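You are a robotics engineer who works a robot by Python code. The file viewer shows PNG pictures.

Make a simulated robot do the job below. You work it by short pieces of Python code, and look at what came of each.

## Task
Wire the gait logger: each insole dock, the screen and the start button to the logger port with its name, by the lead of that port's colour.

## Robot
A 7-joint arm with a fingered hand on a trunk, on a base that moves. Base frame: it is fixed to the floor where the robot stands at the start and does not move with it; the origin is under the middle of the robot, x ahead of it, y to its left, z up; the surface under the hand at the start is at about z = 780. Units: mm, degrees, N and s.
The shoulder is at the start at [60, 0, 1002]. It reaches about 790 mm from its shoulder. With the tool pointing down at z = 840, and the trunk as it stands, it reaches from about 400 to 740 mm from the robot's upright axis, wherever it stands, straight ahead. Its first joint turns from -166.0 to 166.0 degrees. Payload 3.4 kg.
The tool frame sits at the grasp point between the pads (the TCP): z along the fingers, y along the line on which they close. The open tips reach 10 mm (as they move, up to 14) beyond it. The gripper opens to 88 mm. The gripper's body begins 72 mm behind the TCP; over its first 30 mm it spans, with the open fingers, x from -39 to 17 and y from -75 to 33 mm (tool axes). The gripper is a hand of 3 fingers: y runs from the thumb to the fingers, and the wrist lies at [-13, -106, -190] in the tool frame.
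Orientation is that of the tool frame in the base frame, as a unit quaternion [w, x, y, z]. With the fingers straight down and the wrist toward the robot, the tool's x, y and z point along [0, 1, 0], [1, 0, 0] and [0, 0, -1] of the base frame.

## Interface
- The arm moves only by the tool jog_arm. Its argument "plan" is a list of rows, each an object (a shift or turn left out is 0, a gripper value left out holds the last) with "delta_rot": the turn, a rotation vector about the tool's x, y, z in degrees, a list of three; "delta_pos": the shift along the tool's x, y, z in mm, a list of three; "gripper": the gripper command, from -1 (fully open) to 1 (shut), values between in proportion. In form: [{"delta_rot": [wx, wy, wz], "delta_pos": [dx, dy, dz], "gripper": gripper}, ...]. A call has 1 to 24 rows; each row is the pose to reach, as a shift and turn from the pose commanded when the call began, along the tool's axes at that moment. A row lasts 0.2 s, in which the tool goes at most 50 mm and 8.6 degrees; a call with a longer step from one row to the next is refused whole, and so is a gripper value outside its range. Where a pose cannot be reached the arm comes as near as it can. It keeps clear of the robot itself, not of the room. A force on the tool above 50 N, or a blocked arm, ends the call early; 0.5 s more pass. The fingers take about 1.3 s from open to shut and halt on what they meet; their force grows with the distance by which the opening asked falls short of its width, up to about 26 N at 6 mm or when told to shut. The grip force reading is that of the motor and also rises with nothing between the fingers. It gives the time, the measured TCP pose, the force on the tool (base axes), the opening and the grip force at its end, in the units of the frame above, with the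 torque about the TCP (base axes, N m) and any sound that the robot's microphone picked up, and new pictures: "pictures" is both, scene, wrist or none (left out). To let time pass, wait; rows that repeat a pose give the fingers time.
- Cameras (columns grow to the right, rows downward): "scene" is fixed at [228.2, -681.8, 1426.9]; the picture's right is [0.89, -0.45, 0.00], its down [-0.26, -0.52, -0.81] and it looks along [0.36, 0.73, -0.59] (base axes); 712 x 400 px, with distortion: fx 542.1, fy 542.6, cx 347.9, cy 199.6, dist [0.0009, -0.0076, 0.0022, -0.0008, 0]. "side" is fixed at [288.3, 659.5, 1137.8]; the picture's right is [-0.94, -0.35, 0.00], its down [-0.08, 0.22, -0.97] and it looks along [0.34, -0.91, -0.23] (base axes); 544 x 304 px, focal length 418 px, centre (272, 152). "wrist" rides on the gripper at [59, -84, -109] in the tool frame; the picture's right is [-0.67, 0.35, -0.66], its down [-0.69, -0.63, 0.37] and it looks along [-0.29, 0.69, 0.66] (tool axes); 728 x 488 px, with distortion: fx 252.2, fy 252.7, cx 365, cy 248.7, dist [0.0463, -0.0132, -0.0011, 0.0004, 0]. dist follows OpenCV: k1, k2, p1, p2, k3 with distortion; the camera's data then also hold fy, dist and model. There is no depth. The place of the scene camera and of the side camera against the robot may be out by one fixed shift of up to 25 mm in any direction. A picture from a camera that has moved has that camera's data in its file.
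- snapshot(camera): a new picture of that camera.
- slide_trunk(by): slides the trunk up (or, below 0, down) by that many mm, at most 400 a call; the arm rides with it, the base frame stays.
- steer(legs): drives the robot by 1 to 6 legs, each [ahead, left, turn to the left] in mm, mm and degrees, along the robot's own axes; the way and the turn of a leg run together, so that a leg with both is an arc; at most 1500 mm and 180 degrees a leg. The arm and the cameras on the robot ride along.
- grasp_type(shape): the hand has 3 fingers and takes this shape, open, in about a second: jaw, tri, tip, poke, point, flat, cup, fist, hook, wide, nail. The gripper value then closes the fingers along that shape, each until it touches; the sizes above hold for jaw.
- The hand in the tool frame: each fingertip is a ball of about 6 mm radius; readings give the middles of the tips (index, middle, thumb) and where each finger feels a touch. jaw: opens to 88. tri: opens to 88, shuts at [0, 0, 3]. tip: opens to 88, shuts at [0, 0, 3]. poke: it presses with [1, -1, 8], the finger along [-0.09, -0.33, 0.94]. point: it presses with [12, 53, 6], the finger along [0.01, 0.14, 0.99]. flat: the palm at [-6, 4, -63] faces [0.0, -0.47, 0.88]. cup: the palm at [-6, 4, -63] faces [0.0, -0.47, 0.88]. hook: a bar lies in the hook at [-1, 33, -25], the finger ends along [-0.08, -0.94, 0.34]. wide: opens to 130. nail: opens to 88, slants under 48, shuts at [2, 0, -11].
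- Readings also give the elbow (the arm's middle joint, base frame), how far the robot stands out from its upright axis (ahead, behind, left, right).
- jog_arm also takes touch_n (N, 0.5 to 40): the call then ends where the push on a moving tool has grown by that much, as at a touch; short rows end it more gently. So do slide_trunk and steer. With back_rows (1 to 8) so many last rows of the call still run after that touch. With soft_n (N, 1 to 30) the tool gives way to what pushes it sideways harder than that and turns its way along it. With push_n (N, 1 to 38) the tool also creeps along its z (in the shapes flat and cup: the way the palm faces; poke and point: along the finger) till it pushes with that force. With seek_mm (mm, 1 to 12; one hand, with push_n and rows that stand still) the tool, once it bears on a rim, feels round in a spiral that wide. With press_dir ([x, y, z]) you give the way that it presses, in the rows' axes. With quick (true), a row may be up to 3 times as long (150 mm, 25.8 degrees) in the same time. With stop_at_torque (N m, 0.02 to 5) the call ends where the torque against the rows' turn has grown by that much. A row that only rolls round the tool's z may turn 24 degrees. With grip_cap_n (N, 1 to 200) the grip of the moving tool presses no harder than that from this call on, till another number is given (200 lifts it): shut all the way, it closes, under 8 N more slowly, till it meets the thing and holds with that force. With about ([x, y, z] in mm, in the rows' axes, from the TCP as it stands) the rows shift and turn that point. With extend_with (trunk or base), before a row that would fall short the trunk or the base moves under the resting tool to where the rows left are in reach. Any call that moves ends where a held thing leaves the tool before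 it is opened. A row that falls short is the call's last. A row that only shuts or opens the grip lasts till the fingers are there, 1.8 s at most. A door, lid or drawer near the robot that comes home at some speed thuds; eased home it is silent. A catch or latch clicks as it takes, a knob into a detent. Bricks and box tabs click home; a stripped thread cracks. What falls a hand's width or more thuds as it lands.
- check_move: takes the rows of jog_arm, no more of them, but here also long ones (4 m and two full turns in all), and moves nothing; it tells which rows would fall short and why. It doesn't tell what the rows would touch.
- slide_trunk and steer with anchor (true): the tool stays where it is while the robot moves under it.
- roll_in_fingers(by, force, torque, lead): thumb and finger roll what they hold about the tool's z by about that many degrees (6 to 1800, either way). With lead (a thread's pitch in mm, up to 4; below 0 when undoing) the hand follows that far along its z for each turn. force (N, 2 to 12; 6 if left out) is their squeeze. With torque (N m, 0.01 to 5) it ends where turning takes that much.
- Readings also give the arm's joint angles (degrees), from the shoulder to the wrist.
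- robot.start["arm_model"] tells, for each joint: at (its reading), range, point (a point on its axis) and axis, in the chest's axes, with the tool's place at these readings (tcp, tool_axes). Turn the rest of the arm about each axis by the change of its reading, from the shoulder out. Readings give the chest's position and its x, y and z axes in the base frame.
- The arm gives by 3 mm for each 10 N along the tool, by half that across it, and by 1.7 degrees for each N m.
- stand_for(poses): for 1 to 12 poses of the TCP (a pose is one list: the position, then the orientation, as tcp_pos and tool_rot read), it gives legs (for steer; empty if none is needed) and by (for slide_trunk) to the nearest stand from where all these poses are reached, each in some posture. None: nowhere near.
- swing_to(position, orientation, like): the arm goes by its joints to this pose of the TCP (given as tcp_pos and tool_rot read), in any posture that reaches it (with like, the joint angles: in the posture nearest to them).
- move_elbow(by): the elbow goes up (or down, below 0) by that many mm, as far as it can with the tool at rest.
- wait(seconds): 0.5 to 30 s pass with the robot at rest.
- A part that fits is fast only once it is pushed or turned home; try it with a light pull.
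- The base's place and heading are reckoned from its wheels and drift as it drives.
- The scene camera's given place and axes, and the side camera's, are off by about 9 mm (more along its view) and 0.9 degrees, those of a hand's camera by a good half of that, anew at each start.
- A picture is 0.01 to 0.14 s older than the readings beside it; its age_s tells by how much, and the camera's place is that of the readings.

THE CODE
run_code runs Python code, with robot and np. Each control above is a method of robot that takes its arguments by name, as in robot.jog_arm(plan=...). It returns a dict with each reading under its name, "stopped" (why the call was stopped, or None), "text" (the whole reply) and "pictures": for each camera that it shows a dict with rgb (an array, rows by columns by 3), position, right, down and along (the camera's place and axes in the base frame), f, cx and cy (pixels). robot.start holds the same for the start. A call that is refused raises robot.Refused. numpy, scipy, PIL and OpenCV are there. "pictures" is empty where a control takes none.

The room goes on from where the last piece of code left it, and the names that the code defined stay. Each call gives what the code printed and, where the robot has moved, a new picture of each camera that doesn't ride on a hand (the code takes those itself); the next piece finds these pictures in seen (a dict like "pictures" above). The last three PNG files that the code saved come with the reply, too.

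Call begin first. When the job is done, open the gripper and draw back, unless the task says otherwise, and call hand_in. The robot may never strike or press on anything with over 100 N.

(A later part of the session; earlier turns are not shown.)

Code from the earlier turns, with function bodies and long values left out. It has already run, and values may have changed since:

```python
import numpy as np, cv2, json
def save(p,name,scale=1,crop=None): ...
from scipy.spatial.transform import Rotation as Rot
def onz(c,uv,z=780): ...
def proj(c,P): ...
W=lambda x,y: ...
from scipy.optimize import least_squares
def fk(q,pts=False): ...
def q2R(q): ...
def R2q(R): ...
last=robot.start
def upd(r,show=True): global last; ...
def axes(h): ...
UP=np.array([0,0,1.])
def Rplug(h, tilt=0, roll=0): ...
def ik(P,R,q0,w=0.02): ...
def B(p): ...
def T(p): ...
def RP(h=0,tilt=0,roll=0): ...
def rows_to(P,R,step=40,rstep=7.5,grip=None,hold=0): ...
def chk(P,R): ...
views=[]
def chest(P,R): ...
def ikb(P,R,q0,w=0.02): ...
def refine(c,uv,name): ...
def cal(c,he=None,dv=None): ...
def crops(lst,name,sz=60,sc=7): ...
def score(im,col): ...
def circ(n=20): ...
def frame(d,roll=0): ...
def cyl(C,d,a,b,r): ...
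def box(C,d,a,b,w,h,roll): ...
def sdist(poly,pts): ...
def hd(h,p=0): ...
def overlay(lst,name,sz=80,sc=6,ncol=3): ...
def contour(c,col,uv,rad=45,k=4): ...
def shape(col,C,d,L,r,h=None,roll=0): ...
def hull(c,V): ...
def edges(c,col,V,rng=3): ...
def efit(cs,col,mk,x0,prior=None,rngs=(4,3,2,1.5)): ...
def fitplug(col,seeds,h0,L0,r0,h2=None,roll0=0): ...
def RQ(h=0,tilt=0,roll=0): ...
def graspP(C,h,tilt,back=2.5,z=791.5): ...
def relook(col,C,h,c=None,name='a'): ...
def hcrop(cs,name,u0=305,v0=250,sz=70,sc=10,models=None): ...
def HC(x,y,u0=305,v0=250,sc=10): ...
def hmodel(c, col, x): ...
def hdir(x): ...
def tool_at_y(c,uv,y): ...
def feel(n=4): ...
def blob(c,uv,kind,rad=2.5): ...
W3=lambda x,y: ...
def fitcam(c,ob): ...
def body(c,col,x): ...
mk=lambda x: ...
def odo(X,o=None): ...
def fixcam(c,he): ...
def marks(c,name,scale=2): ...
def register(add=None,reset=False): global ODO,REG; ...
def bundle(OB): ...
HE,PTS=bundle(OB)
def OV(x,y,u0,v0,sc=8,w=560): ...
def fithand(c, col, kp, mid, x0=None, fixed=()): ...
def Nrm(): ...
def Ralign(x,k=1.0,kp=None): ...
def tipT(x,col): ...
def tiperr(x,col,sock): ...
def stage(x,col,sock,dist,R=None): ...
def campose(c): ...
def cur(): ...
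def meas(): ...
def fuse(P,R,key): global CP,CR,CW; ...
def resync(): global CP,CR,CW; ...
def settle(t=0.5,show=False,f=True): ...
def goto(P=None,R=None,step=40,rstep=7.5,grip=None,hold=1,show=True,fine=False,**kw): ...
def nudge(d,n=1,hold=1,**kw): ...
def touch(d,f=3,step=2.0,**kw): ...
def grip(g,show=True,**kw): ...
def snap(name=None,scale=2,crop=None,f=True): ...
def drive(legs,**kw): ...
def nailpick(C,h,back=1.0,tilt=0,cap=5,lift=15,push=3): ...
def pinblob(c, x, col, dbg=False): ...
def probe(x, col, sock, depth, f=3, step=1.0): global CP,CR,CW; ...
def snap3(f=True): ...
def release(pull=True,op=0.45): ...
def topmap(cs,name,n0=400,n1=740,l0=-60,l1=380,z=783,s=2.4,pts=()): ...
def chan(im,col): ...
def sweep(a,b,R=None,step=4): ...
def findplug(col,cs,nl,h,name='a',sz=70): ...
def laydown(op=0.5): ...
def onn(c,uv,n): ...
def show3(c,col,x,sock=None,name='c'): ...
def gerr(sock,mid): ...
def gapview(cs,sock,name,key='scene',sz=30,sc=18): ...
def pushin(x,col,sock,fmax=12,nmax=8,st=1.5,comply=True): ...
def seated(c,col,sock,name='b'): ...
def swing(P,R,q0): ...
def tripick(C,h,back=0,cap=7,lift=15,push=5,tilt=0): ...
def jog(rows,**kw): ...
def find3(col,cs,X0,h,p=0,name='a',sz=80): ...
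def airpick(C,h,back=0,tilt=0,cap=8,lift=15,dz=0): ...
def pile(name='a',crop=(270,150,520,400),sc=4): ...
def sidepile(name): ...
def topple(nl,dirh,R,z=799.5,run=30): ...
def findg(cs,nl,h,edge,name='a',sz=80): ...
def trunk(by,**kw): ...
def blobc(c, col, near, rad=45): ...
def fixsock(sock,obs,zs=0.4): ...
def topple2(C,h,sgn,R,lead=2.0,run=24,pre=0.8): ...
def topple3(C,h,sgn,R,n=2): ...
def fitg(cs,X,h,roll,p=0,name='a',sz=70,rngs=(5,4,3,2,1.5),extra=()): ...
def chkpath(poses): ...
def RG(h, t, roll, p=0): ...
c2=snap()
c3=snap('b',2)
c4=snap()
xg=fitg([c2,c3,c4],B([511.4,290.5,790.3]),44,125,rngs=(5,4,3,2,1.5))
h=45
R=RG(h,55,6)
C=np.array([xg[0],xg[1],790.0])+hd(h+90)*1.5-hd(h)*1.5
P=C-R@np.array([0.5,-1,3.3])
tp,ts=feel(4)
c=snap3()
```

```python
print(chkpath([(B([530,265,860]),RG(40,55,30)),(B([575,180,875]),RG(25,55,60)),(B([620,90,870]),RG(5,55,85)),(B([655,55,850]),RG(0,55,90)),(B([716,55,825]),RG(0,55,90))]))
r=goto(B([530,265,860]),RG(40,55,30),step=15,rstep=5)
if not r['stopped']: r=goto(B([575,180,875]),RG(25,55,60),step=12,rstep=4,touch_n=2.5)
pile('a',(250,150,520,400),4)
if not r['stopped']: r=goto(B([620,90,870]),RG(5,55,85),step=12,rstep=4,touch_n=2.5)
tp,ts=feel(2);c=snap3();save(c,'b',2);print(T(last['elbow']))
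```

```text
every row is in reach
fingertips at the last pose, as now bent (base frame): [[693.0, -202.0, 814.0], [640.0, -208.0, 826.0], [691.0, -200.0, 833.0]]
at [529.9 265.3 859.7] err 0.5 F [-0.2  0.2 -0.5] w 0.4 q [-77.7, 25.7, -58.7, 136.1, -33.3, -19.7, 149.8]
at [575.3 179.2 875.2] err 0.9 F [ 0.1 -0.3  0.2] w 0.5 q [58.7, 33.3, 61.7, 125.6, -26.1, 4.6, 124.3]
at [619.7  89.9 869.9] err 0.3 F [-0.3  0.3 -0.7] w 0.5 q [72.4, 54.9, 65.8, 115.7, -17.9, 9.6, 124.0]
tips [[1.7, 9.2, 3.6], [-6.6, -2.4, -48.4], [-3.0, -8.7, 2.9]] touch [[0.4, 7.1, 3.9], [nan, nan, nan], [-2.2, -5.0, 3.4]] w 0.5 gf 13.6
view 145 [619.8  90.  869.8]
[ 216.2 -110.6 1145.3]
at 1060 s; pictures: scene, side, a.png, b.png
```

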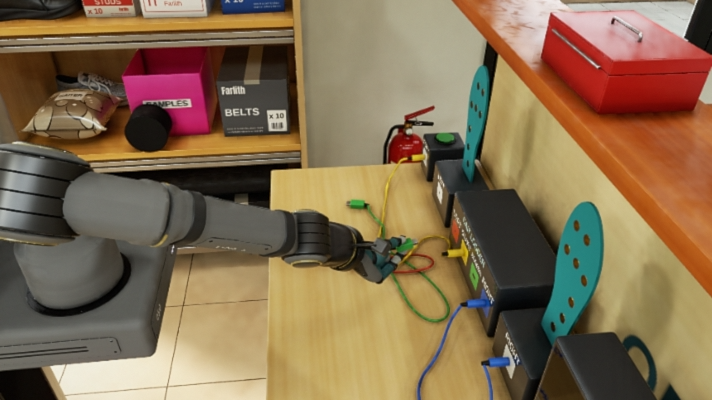

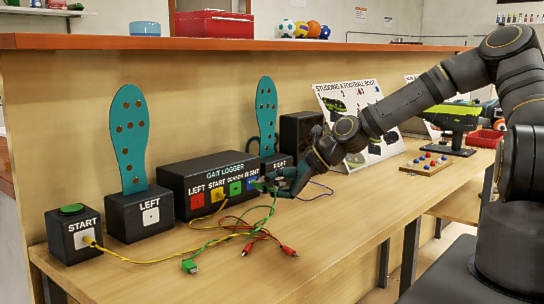

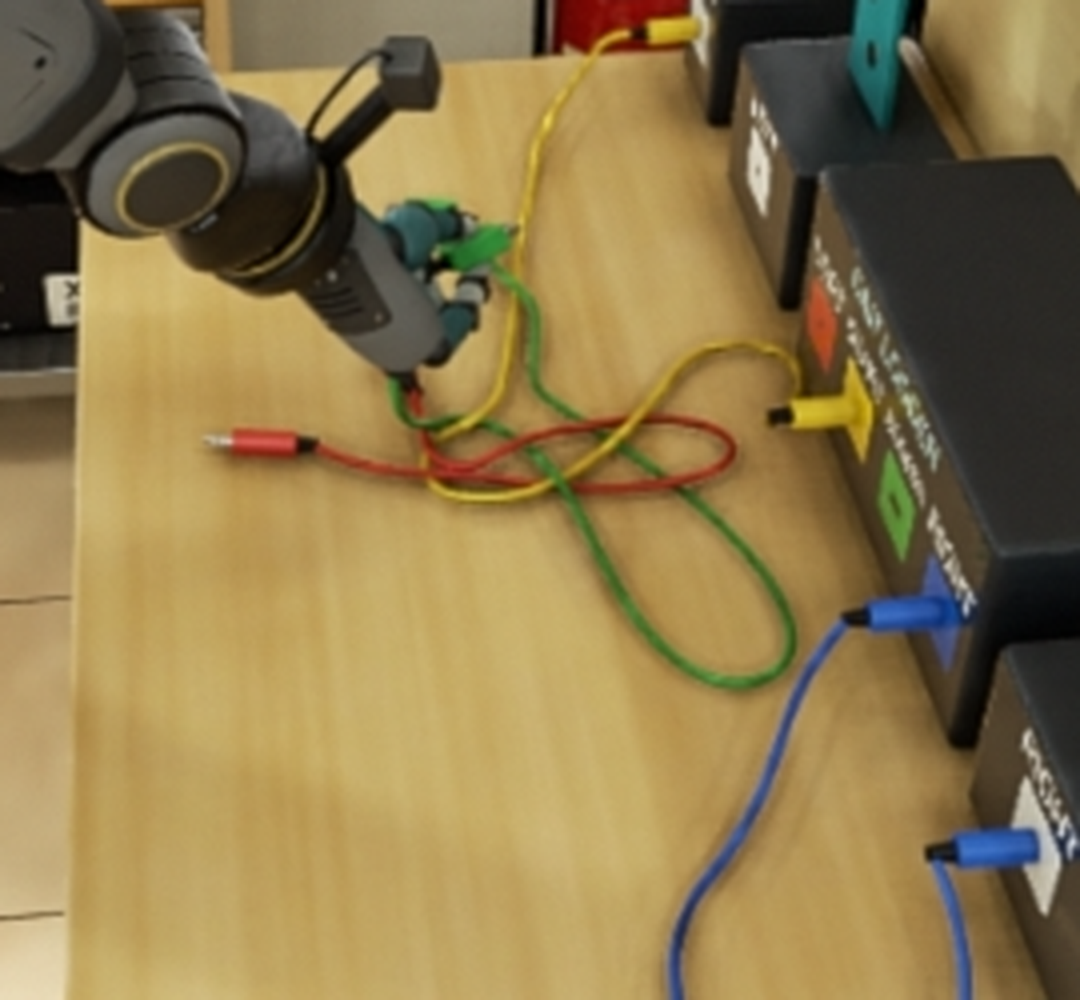

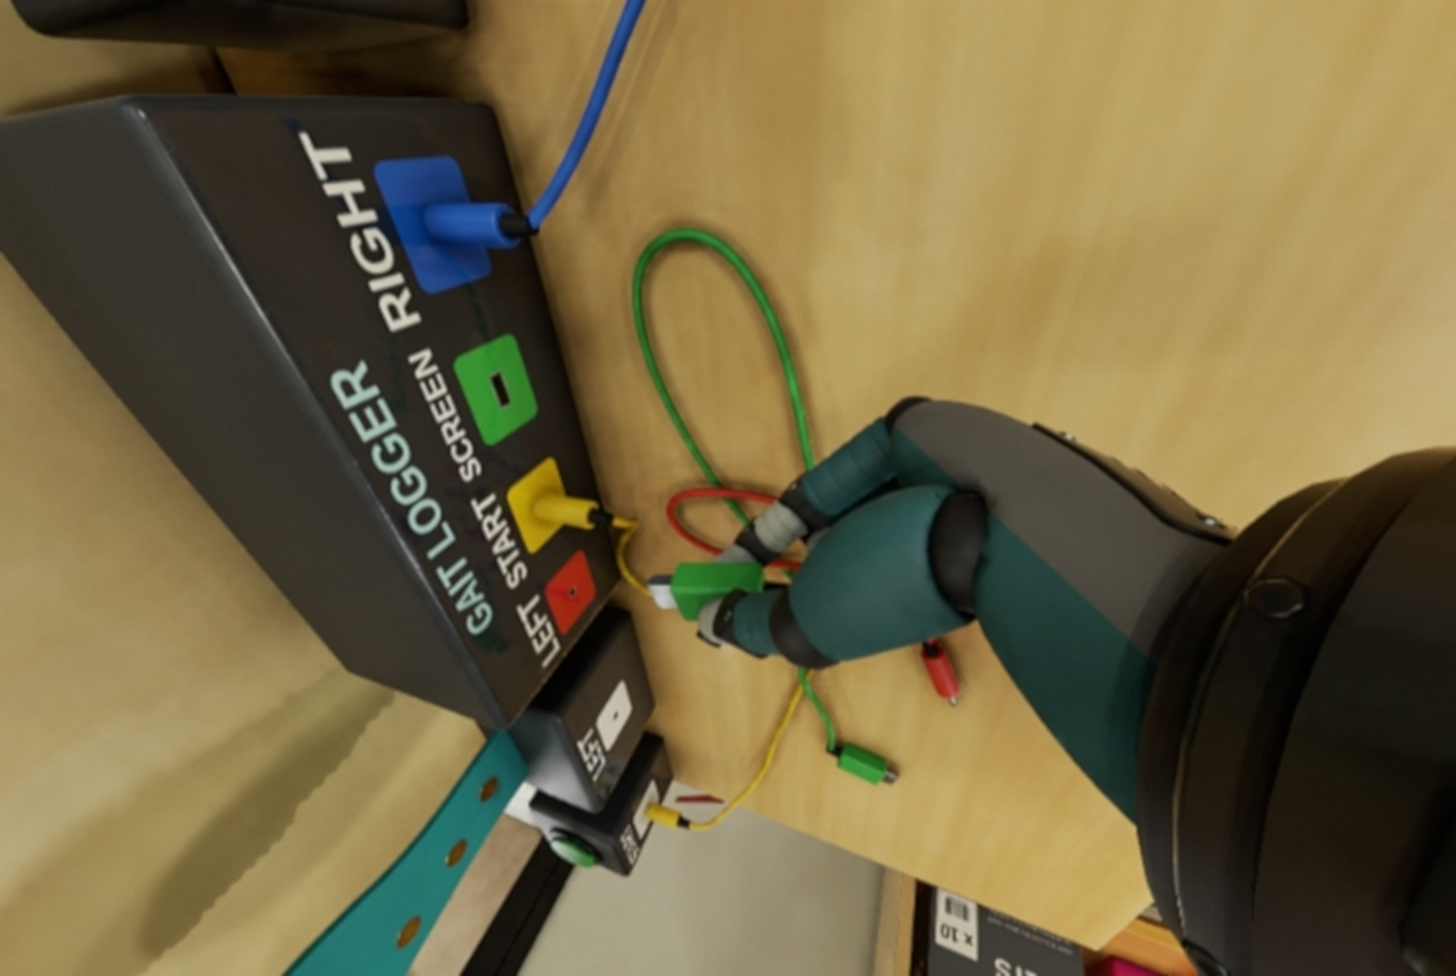

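```python
r=goto(B([665,55,838]),RG(0,55,90),step=10,rstep=4,touch_n=2.5)
tp,ts=feel(4);c=snap3();mid=(ts[0]+ts[2])/2
GL,GW,GT=27.5,16.3,10.4;BL,BW,BT=9.5,12.0,4.5
def gframe(g,t):
    t=np.radians(t);d=np.array([np.cos(t),0,np.sin(t)]);v=np.array([np.sin(t),0,-np.cos(t)])
    N=np.c_[d,v,np.cross(d,v)];return N@Rot.from_rotvec(np.radians(g[3:6])).as_matrix()
def gpt(g,t,p): return g[:3]+np.atleast_2d(p)@gframe(g,t).T   # origin: centre of the body's front face
def gbox(a,b,w,h): return np.array([[k,i*w/2,j*h/2] for k in(a,b) for i in(-1,1) for j in(-1,1)])
def gmodel(c,g,t): return [c['P']+gpt(g,t,V)@c['R'].T for V in (gbox(-GL,0,GW,GT),gbox(0,BL,BW,BT),[[BL,0,0]])]
def gshow(c,g,t,name,sock=None,sz=70,sc=8):
    overlay([(cc,gmodel(c,g,t)+([PTS[sock]] if sock else []),c['P']+c['R']@gpt(g,t,[-5,0,0])[0]) for cc in (cal(c),c['side'],c['scene'])],name,sz,sc)
tg=55;g=np.r_[mid+gframe(np.zeros(6),tg)[:,0]*15.5,0,0,0];print(gframe(g,tg).round(2).tolist(),g)
gshow(c,g,tg,'a');save(c,'b',16,(315,268,395,328));save(c,'c',2)
```

```text
at [664.6  55.  837.2] err 0.9 F [ 0.1 -0.  -0.1] w 0.5 q [68.3, 68.3, 62.5, 102.7, -23.5, 11.3, 125.2]
tips [[1.7, 9.2, 3.6], [-6.6, -2.4, -48.4], [-3.8, -8.8, 3.2]] touch [[-0.0, 7.0, 3.8], [nan, nan, nan], [-2.5, -5.4, 3.4]] w 0.4 gf 12.6
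view 146 [664.4  55.4 837. ]
[[0.57, 0.82, 0.0], [0.0, 0.0, 1.0], [0.82, -0.57, 0.0]] [ 7.6  0.8 16.3  0.   0.   0. ]
at 1066 s; pictures: scene, side, a.png, b.png, c.png
```

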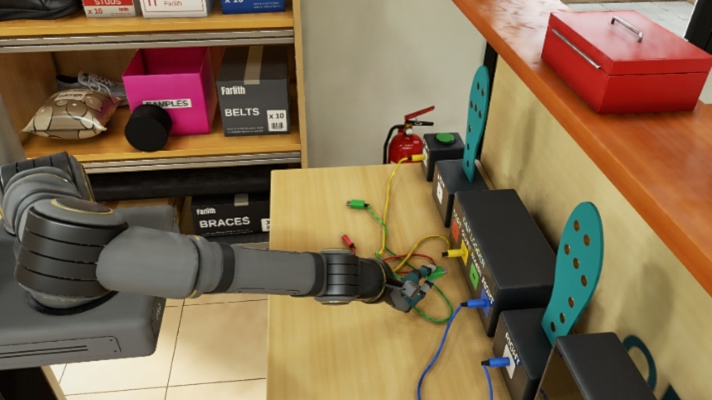

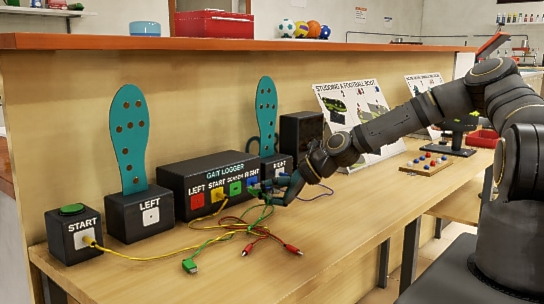

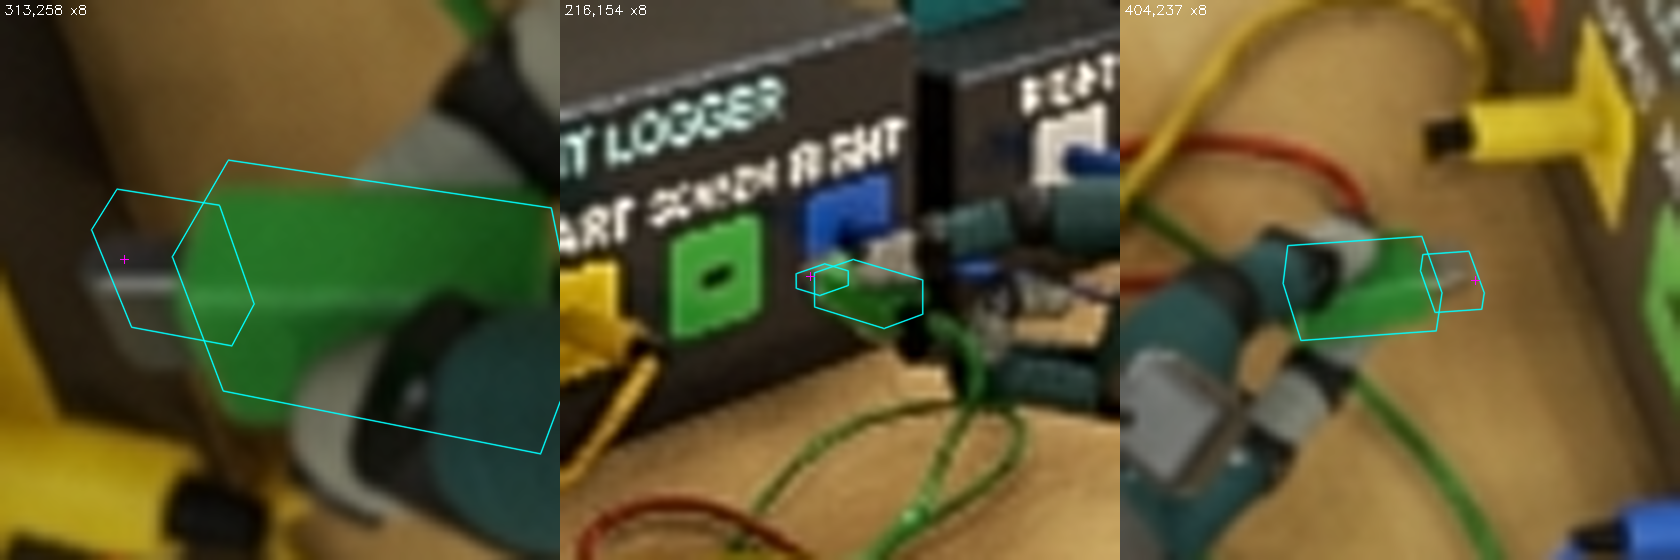

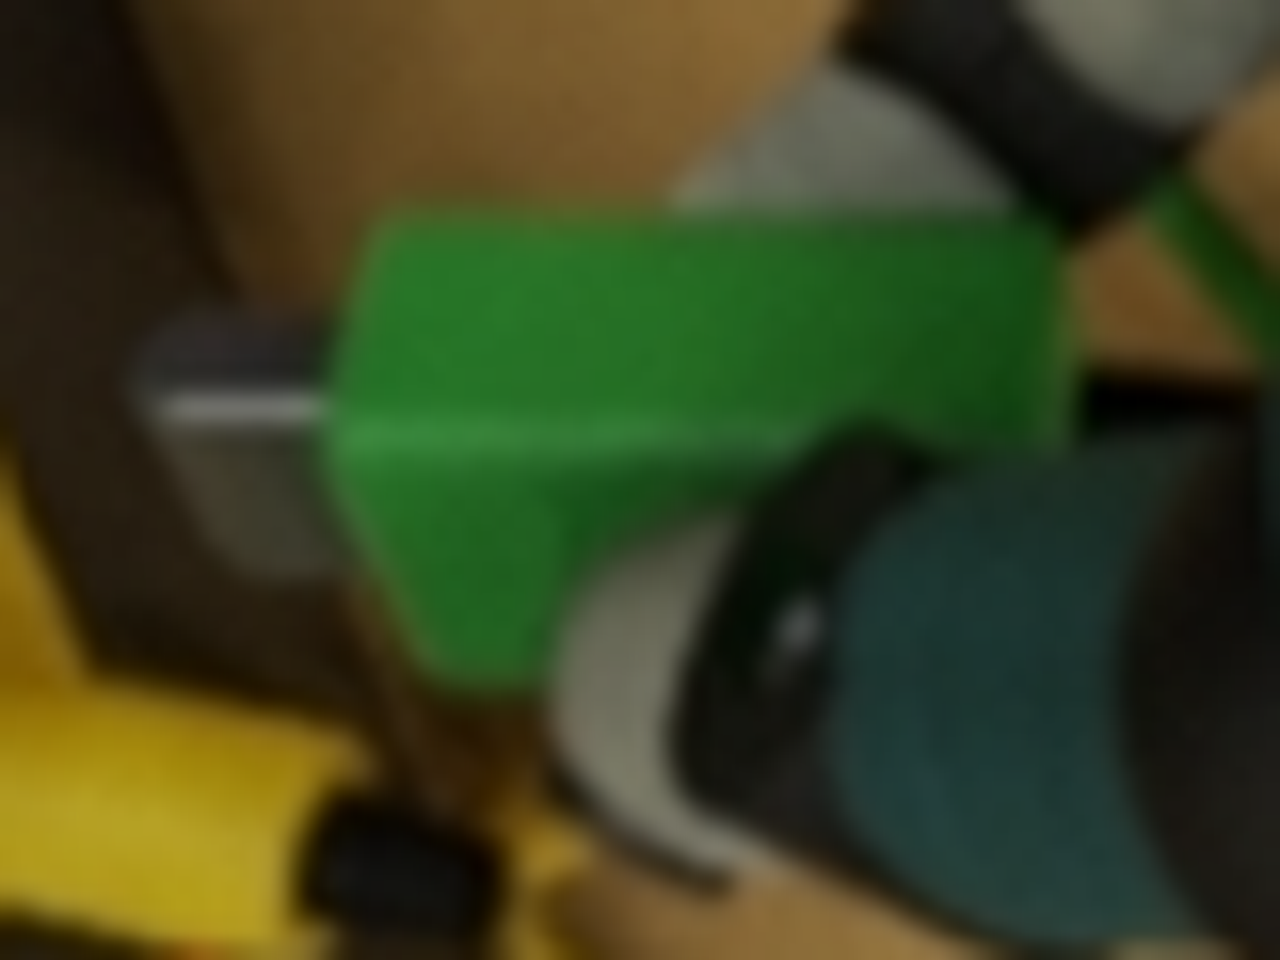

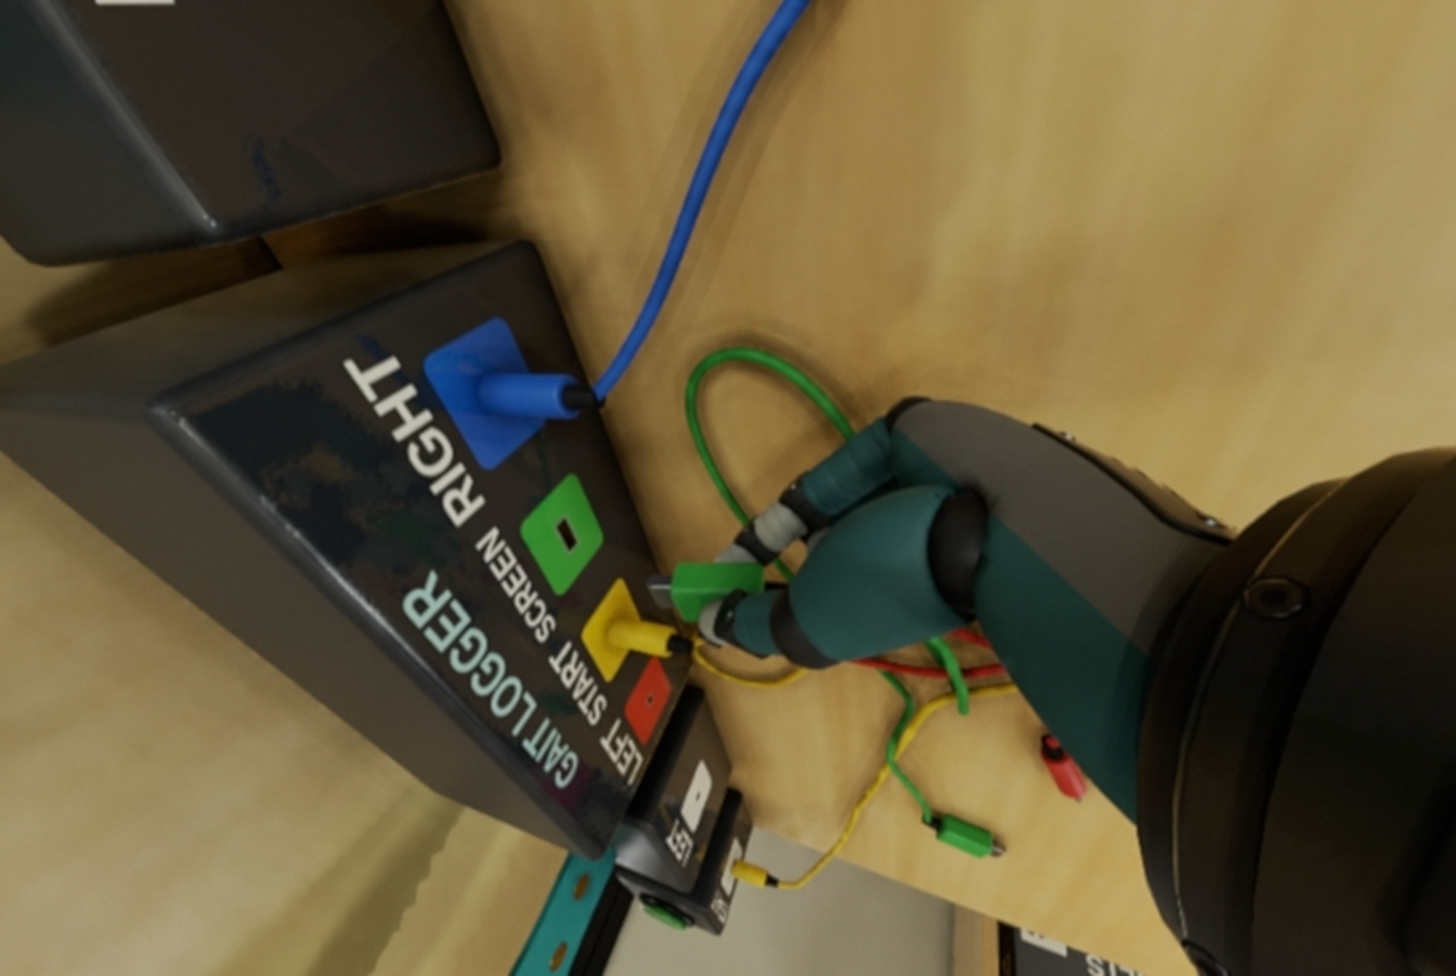

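```python
Z=lambda x,y,u0=315,v0=268,sc=16:np.array([(x+.5)/sc-.5+u0,(y+.5)/sc-.5+v0])
def gfit(c,t,kp,mid,g0,fixed=()):
    def f(g):
        r=[(proj(cal(c),c['P']+c['R']@gpt(g,t,p)[0])[0]-uv)/sg for p,uv,sg in kp]
        r+=[(proj(c[k],c['P']+c['R']@gpt(g,t,p)[0])[0]-uv)/sg for k,p,uv,sg in fixed]
        m=(mid-g[:3])@gframe(g,t)
        return np.r_[np.concatenate(r),m[2]/0.4,g[3:]/12]
    s=least_squares(f,g0);g=s.x;print('g',g.round(1),'mid in plug',((mid-g[:3])@gframe(g,t)).round(1),'res',s.fun.round(1).tolist());return g
def gworld(g,t,sock):
    P,R=cur();A=R@gframe(g,t);d=T(A[:,0]);v=T(A[:,1]);e=T(P+R@gpt(g,t,[BL,0,0])[0]-PTS[sock])
    print('tip-slot',e,'yaw %.1f pitch %.1f roll(v up) %.1f'%(np.degrees(np.arctan2(d[1],d[0])),np.degrees(np.arcsin(d[2])),np.degrees(np.arcsin(v[2]))));return e
w,t2=GW/2,GT/2
kp=[((0,w,t2),Z(385,200),.5),((0,w,-t2),Z(312,435),.5),((0,-w,-t2),Z(430,697),.5),((-GL,w,t2),Z(1070,205),.6),((-18,w,-t2),Z(770,450),1.0),((BL-1,BW/2,-BT/2),Z(145,410),.7),((BL-1,-BW/2,-BT/2),Z(243,580),.7)]
g=gfit(c,tg,kp,mid,g);gworld(g,tg,'Lgrn')
gshow(c,g,tg,'a')
slot=lambda s:[PTS[s]+np.cross(UP,Nrm())*i*6.4+UP*j*2.6 for i in(-1,1) for j in(-1,1)]
overlay([(cal(views[i]),[np.array(slot('Lgrn')),PTS['Lgrn']],PTS['Lgrn']) for i in (139,145,146)],'b',35,16)
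```

```text
g [ 7.1 -2.2 15.6 -2.9 10.5 -0.8] mid in plug [-14.9  -0.3   0.3] res [-0.3, 2.2, 0.5, -0.6, 0.2, -1.8, -0.6, 0.5, 0.4, -1.2, 0.3, -0.6, -0.3, 0.6, 0.7, -0.2, 0.9, -0.1]
tip-slot [-43.9   3.   15.9] yaw 1.2 pitch 10.5 roll(v up) 3.1
at 1066 s; pictures: a.png, b.png
```

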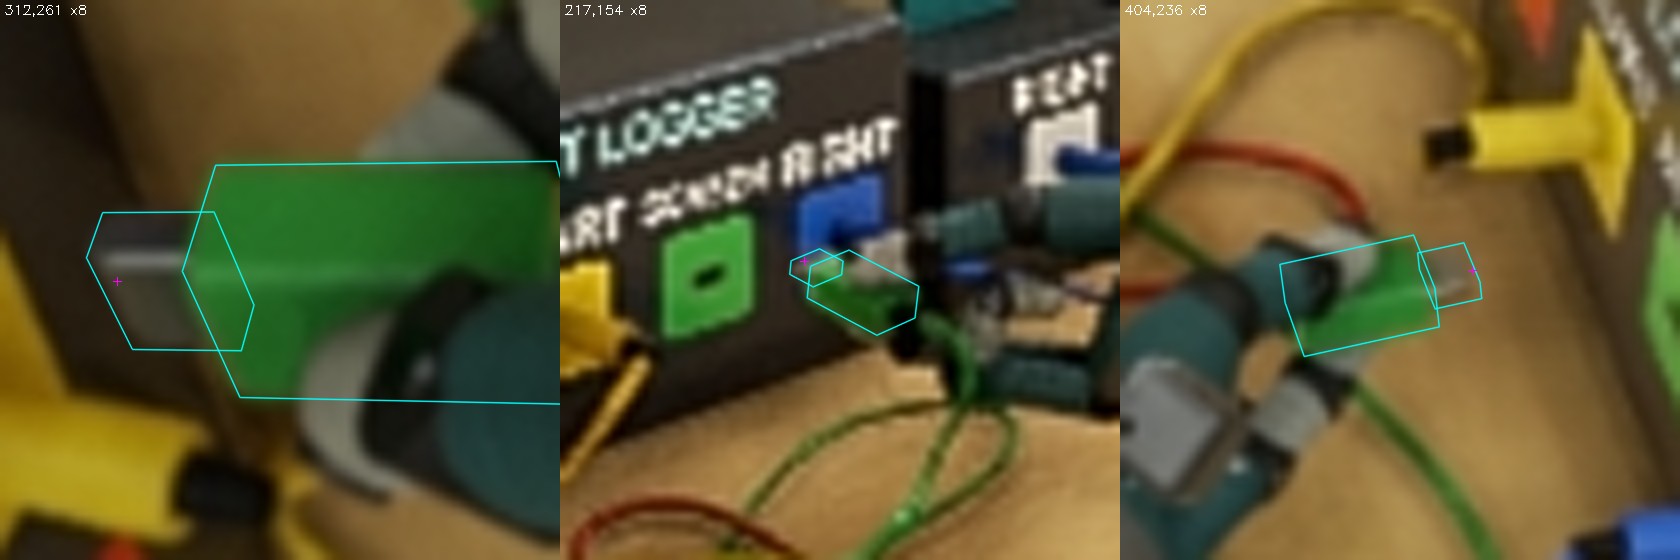

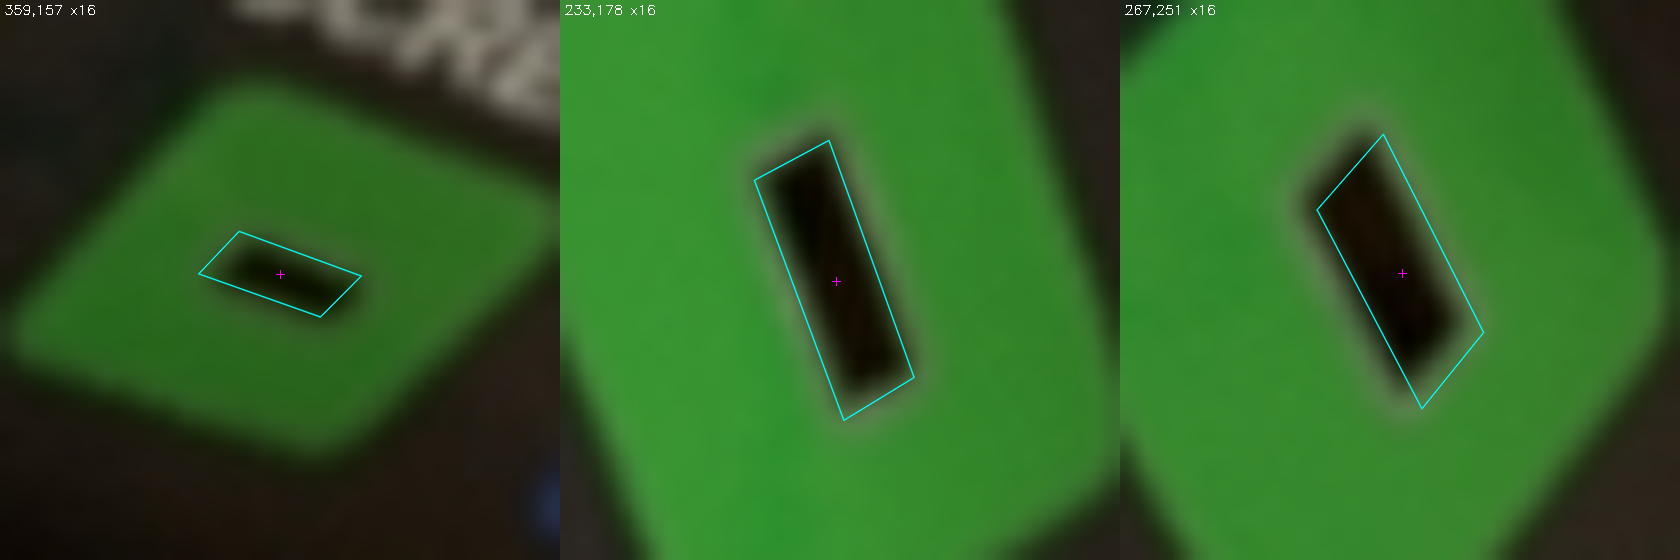

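```python
fixsock('Lgrn',[(145,OV(835,276,233,178,16)),(146,OV(1383,263,267,251,16))],0.6)
def gR(g,t,vs=-1,k=1.0):
    n=Nrm();v=vs*np.cross(UP,n);g=np.r_[g[:3],g[3:]*k];return np.c_[n,v,np.cross(n,v)]@gframe(g,t).T
def gstage(g,t,sock,dist,R=None,**kw):
    R=cur()[1] if R is None else R
    r=goto(PTS[sock]-Nrm()*dist-R@gpt(g,t,[BL,0,0])[0],R,step=6,rstep=3,show=False,**kw)
    if r['stopped']: return r
    for k in range(4):
        e=gworld(g,t,sock)
        if np.hypot(e[1],e[2])<0.5: break
        nudge([0,-e[1]*0.8,-e[2]*0.8]);settle()
    return r
gstage(g,tg,'Lgrn',22,gR(g,tg),touch_n=2.5)
tp,ts=feel(3);c=snap3();mid=(ts[0]+ts[2])/2;gworld(g,tg,'Lgrn');print(T(last['mean force']),last['joint angles'])
gshow(c,g,tg,'a','Lgrn')
def gzoom(c,g,t,sock,name,back=3,sz=76,sc=14): overlay([(cal(c),gmodel(c,g,t)+[np.array(slot(sock)),PTS[sock]],PTS[sock]-Nrm()*(back+14))],name,sz,sc)
gzoom(c,g,tg,'Lgrn','b',3)
```

```text
Lgrn [734.5  55.7 825. ] -> [735.2  55.5 824.8] [-0.5 -0.1  0.5  0.1]
tip-slot [-21.8  -0.2  -0.5] yaw -0.2 pitch -0.1 roll(v up) 0.0
tip-slot [-21.4   0.2   0.2] yaw -0.2 pitch -0.1 roll(v up) 0.0
tips [[1.7, 9.2, 3.6], [-6.6, -2.4, -48.4], [-2.6, -9.2, 3.2]] touch [[0.1, 7.0, 4.1], [nan, nan, nan], [-2.2, -5.1, 2.5]] w 0.4 gf 12.8
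view 147 [687.4  52.9 825.9]
tip-slot [-21.3   0.1   0.3] yaw -0.3 pitch -0.1 roll(v up) 0.0
[-0.  -0.3 -0.6] [59.3, 67.0, 58.5, 90.4, -18.3, 23.8, 132.1]
at 1071 s; pictures: scene, side, a.png, b.png
```

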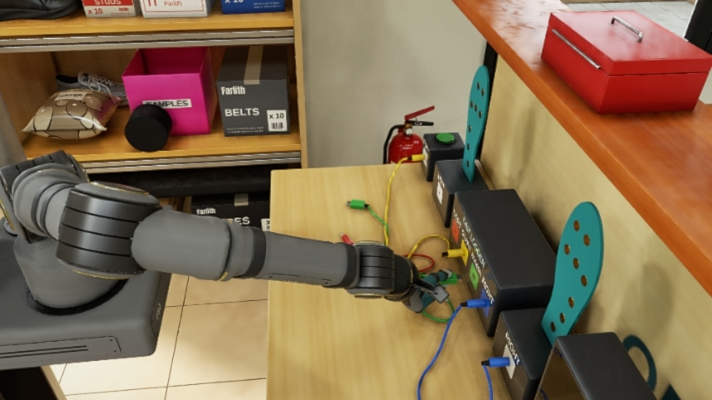

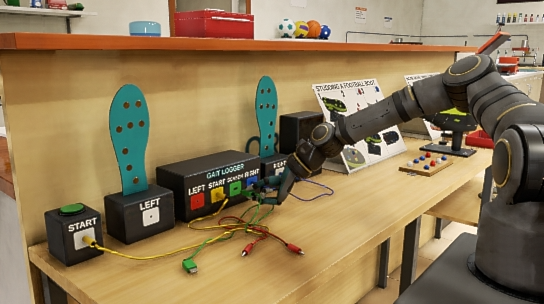

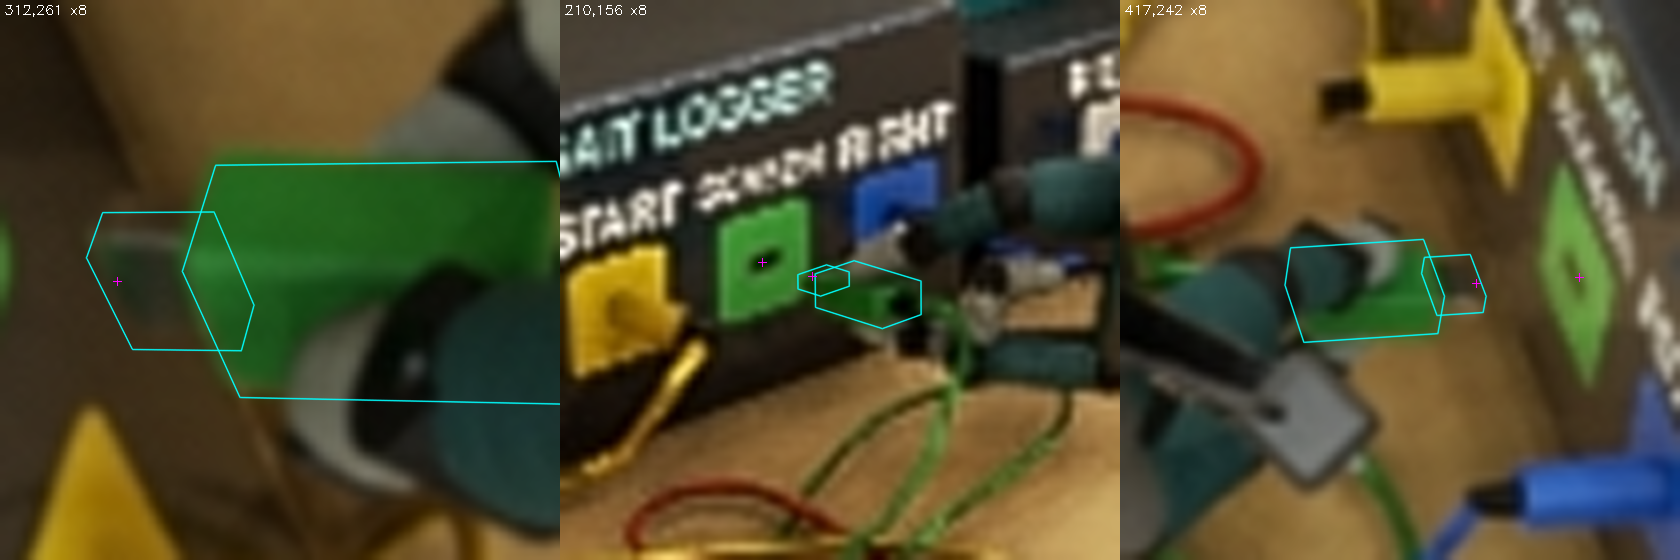

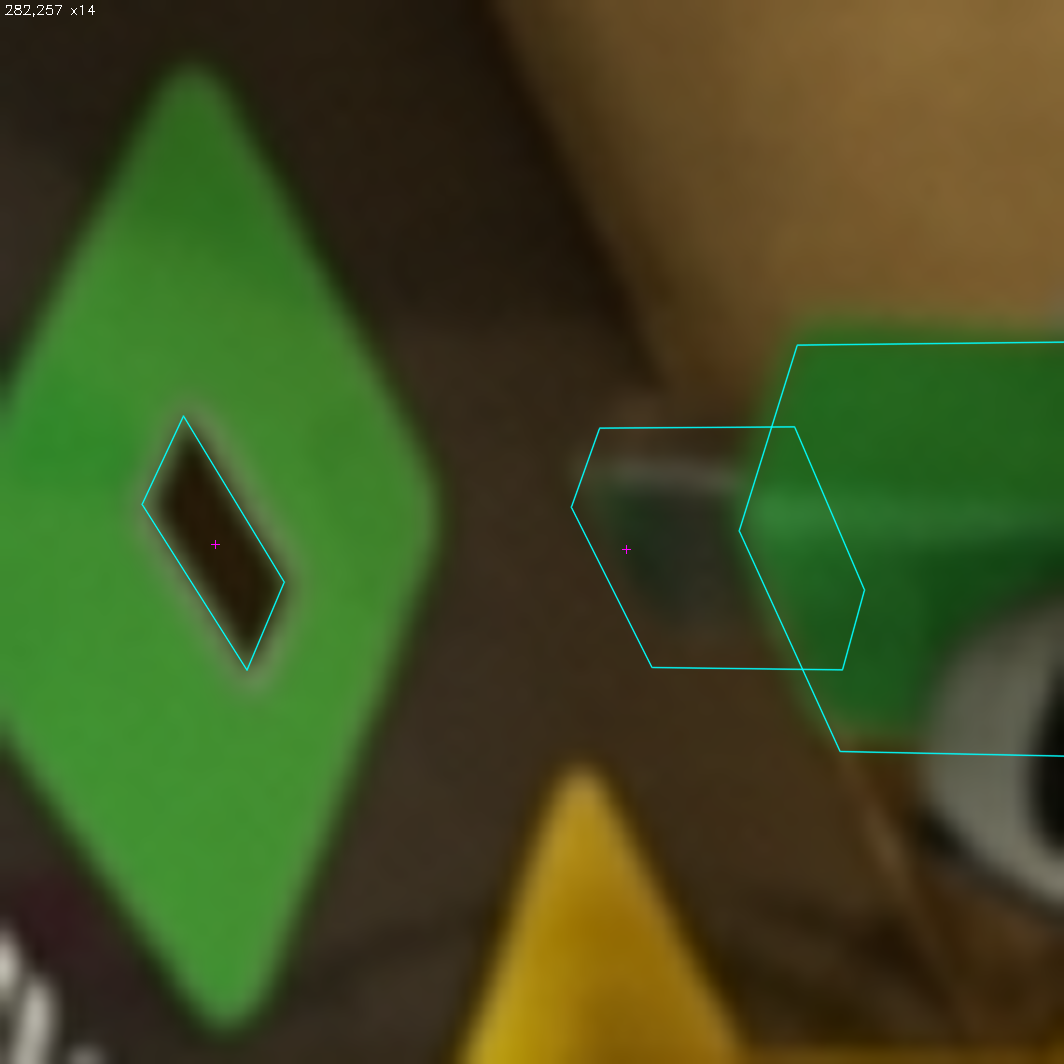

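```python
grip(1,grip_cap_n=18);settle(1.0)
nudge([12,0,0.8],4,1,touch_n=2.5);settle()
tp,ts=feel(4);c=snap3();mid=(ts[0]+ts[2])/2;gworld(g,tg,'Lgrn');print(T(last['mean force']))
gshow(c,g,tg,'a','Lgrn');
overlay([(cal(c),[np.array(slot('Lgrn'))],onz(cal(c),(340,296),825))],'b',90,14)
```

```text
grip 0.8 17.6 None
tips [[1.7, 9.2, 3.6], [-6.6, -2.4, -48.4], [-2.6, -9.1, 3.2]] touch [[-0.5, 7.3, 4.0], [nan, nan, nan], [-2.0, -5.3, 3.0]] w 0.7 gf 18.0
view 148 [699.1  52.9 826.8]
tip-slot [-9.6  0.1  1.2] yaw -0.3 pitch -0.1 roll(v up) 0.0
[-0.   0.5 -0.2]
at 1077 s; pictures: scene, side, a.png, b.png
```

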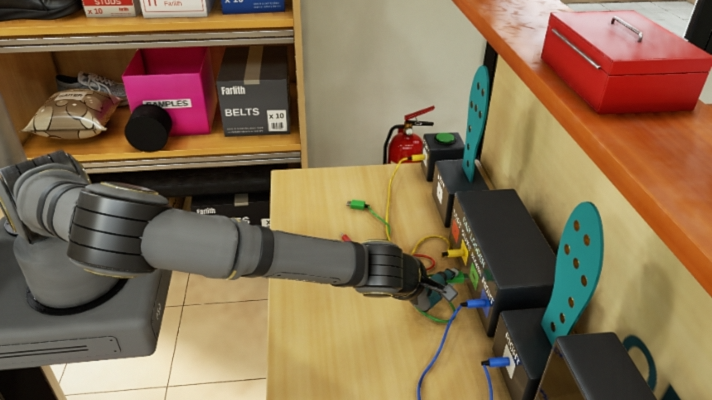

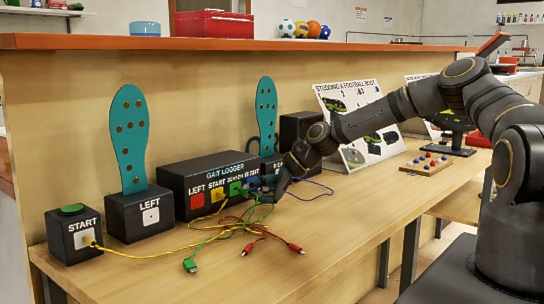

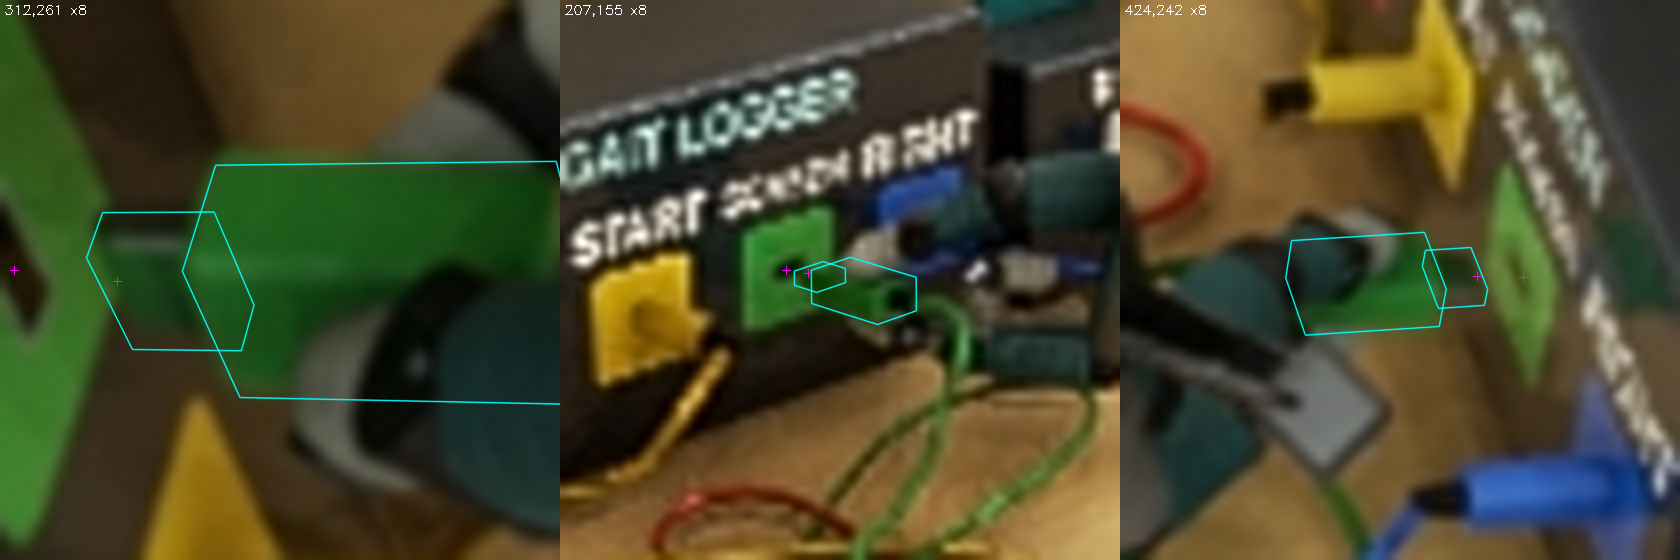

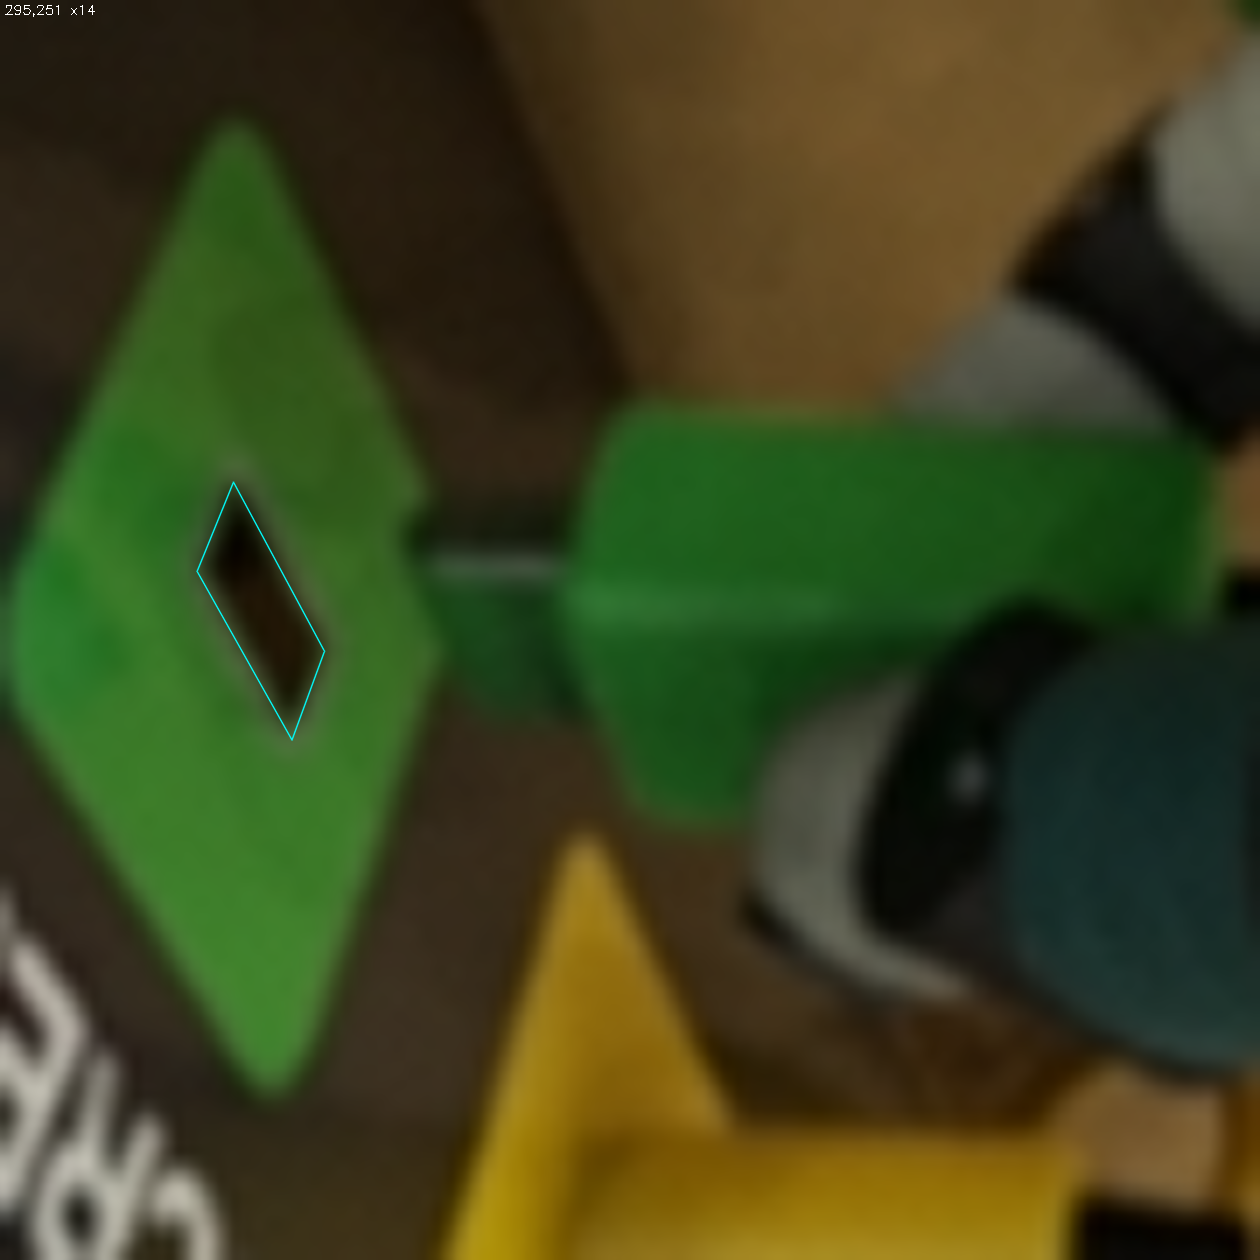

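```python
Y=lambda x,y:Z(x,y,295,251,14)
kp=[((0,w,t2),Y(620,396),.5),((0,w,-t2),Y(552,603),.5),((0,-w,-t2),Y(648,833),.5),((-GL,w,t2),Y(1222,432),.6),((-18,w,-t2),Y(950,628),1.0),((BL-1,BW/2,-BT/2),Y(420,566),.7),((BL-1,-BW/2,-BT/2),Y(495,720),.7)]
g=gfit(c,tg,kp,mid,g);e=gworld(g,tg,'Lgrn')
gstage(g,tg,'Lgrn',5,gR(g,tg),touch_n=2.5)
c=snap3();gzoom(c,g,tg,'Lgrn','a',-6,64,12)
def gprobe(g,t,sock,depth,f=3,step=0.8):
    P,R=cur();e=(P+R@gpt(g,t,[BL,0,0])[0]-PTS[sock])@Nrm()
    r=touch(Nrm()*(depth-e),f,step);settle();e=gworld(g,t,sock);print('F',T(last['mean force']),last['fingertips'],last.get('touch'));return r
r=gprobe(g,tg,'Lgrn',6)
c=snap3(False);gzoom(c,g,tg,'Lgrn','b',-6,64,12);gshow(c,g,tg,'c','Lgrn')
```

```text
g [ 7.4 -1.4 15.7 -2.7  7.9  0.1] mid in plug [-15.2  -0.1   0.3] res [0.5, 2.4, 0.6, -0.9, 0.4, -2.1, -0.7, 0.3, 0.3, -0.8, -0.7, -0.1, -0.7, 0.7, 0.7, -0.2, 0.7, 0.0]
tip-slot [-9.4 -0.2 -0.1] yaw -1.2 pitch -2.7 roll(v up) -0.1
tip-slot [-5.1  0.1  0.1] yaw -0.0 pitch -0.0 roll(v up) -0.0
view 149 [703.5  52.7 825.9]
touch [711.1  53.  825.9] F [-0.5  0.2 -0.2] stop stopped in row 11: the force on the tool changed by as much 
tip-slot [2.6 0.5 0.2] yaw -0.1 pitch -0.1 roll(v up) 0.0
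F [-0.7 -0.2 -0.8] [[1.7, 9.2, 3.6], [-6.6, -2.4, -48.4], [-2.6, -9.1, 3.2]] [[0.3, 7.1, 3.8], None, [-1.8, -5.8, 3.2]]
view 150 [710.3  53.3 825.8]
at 1083 s; pictures: scene, side, a.png, b.png, c.png
```

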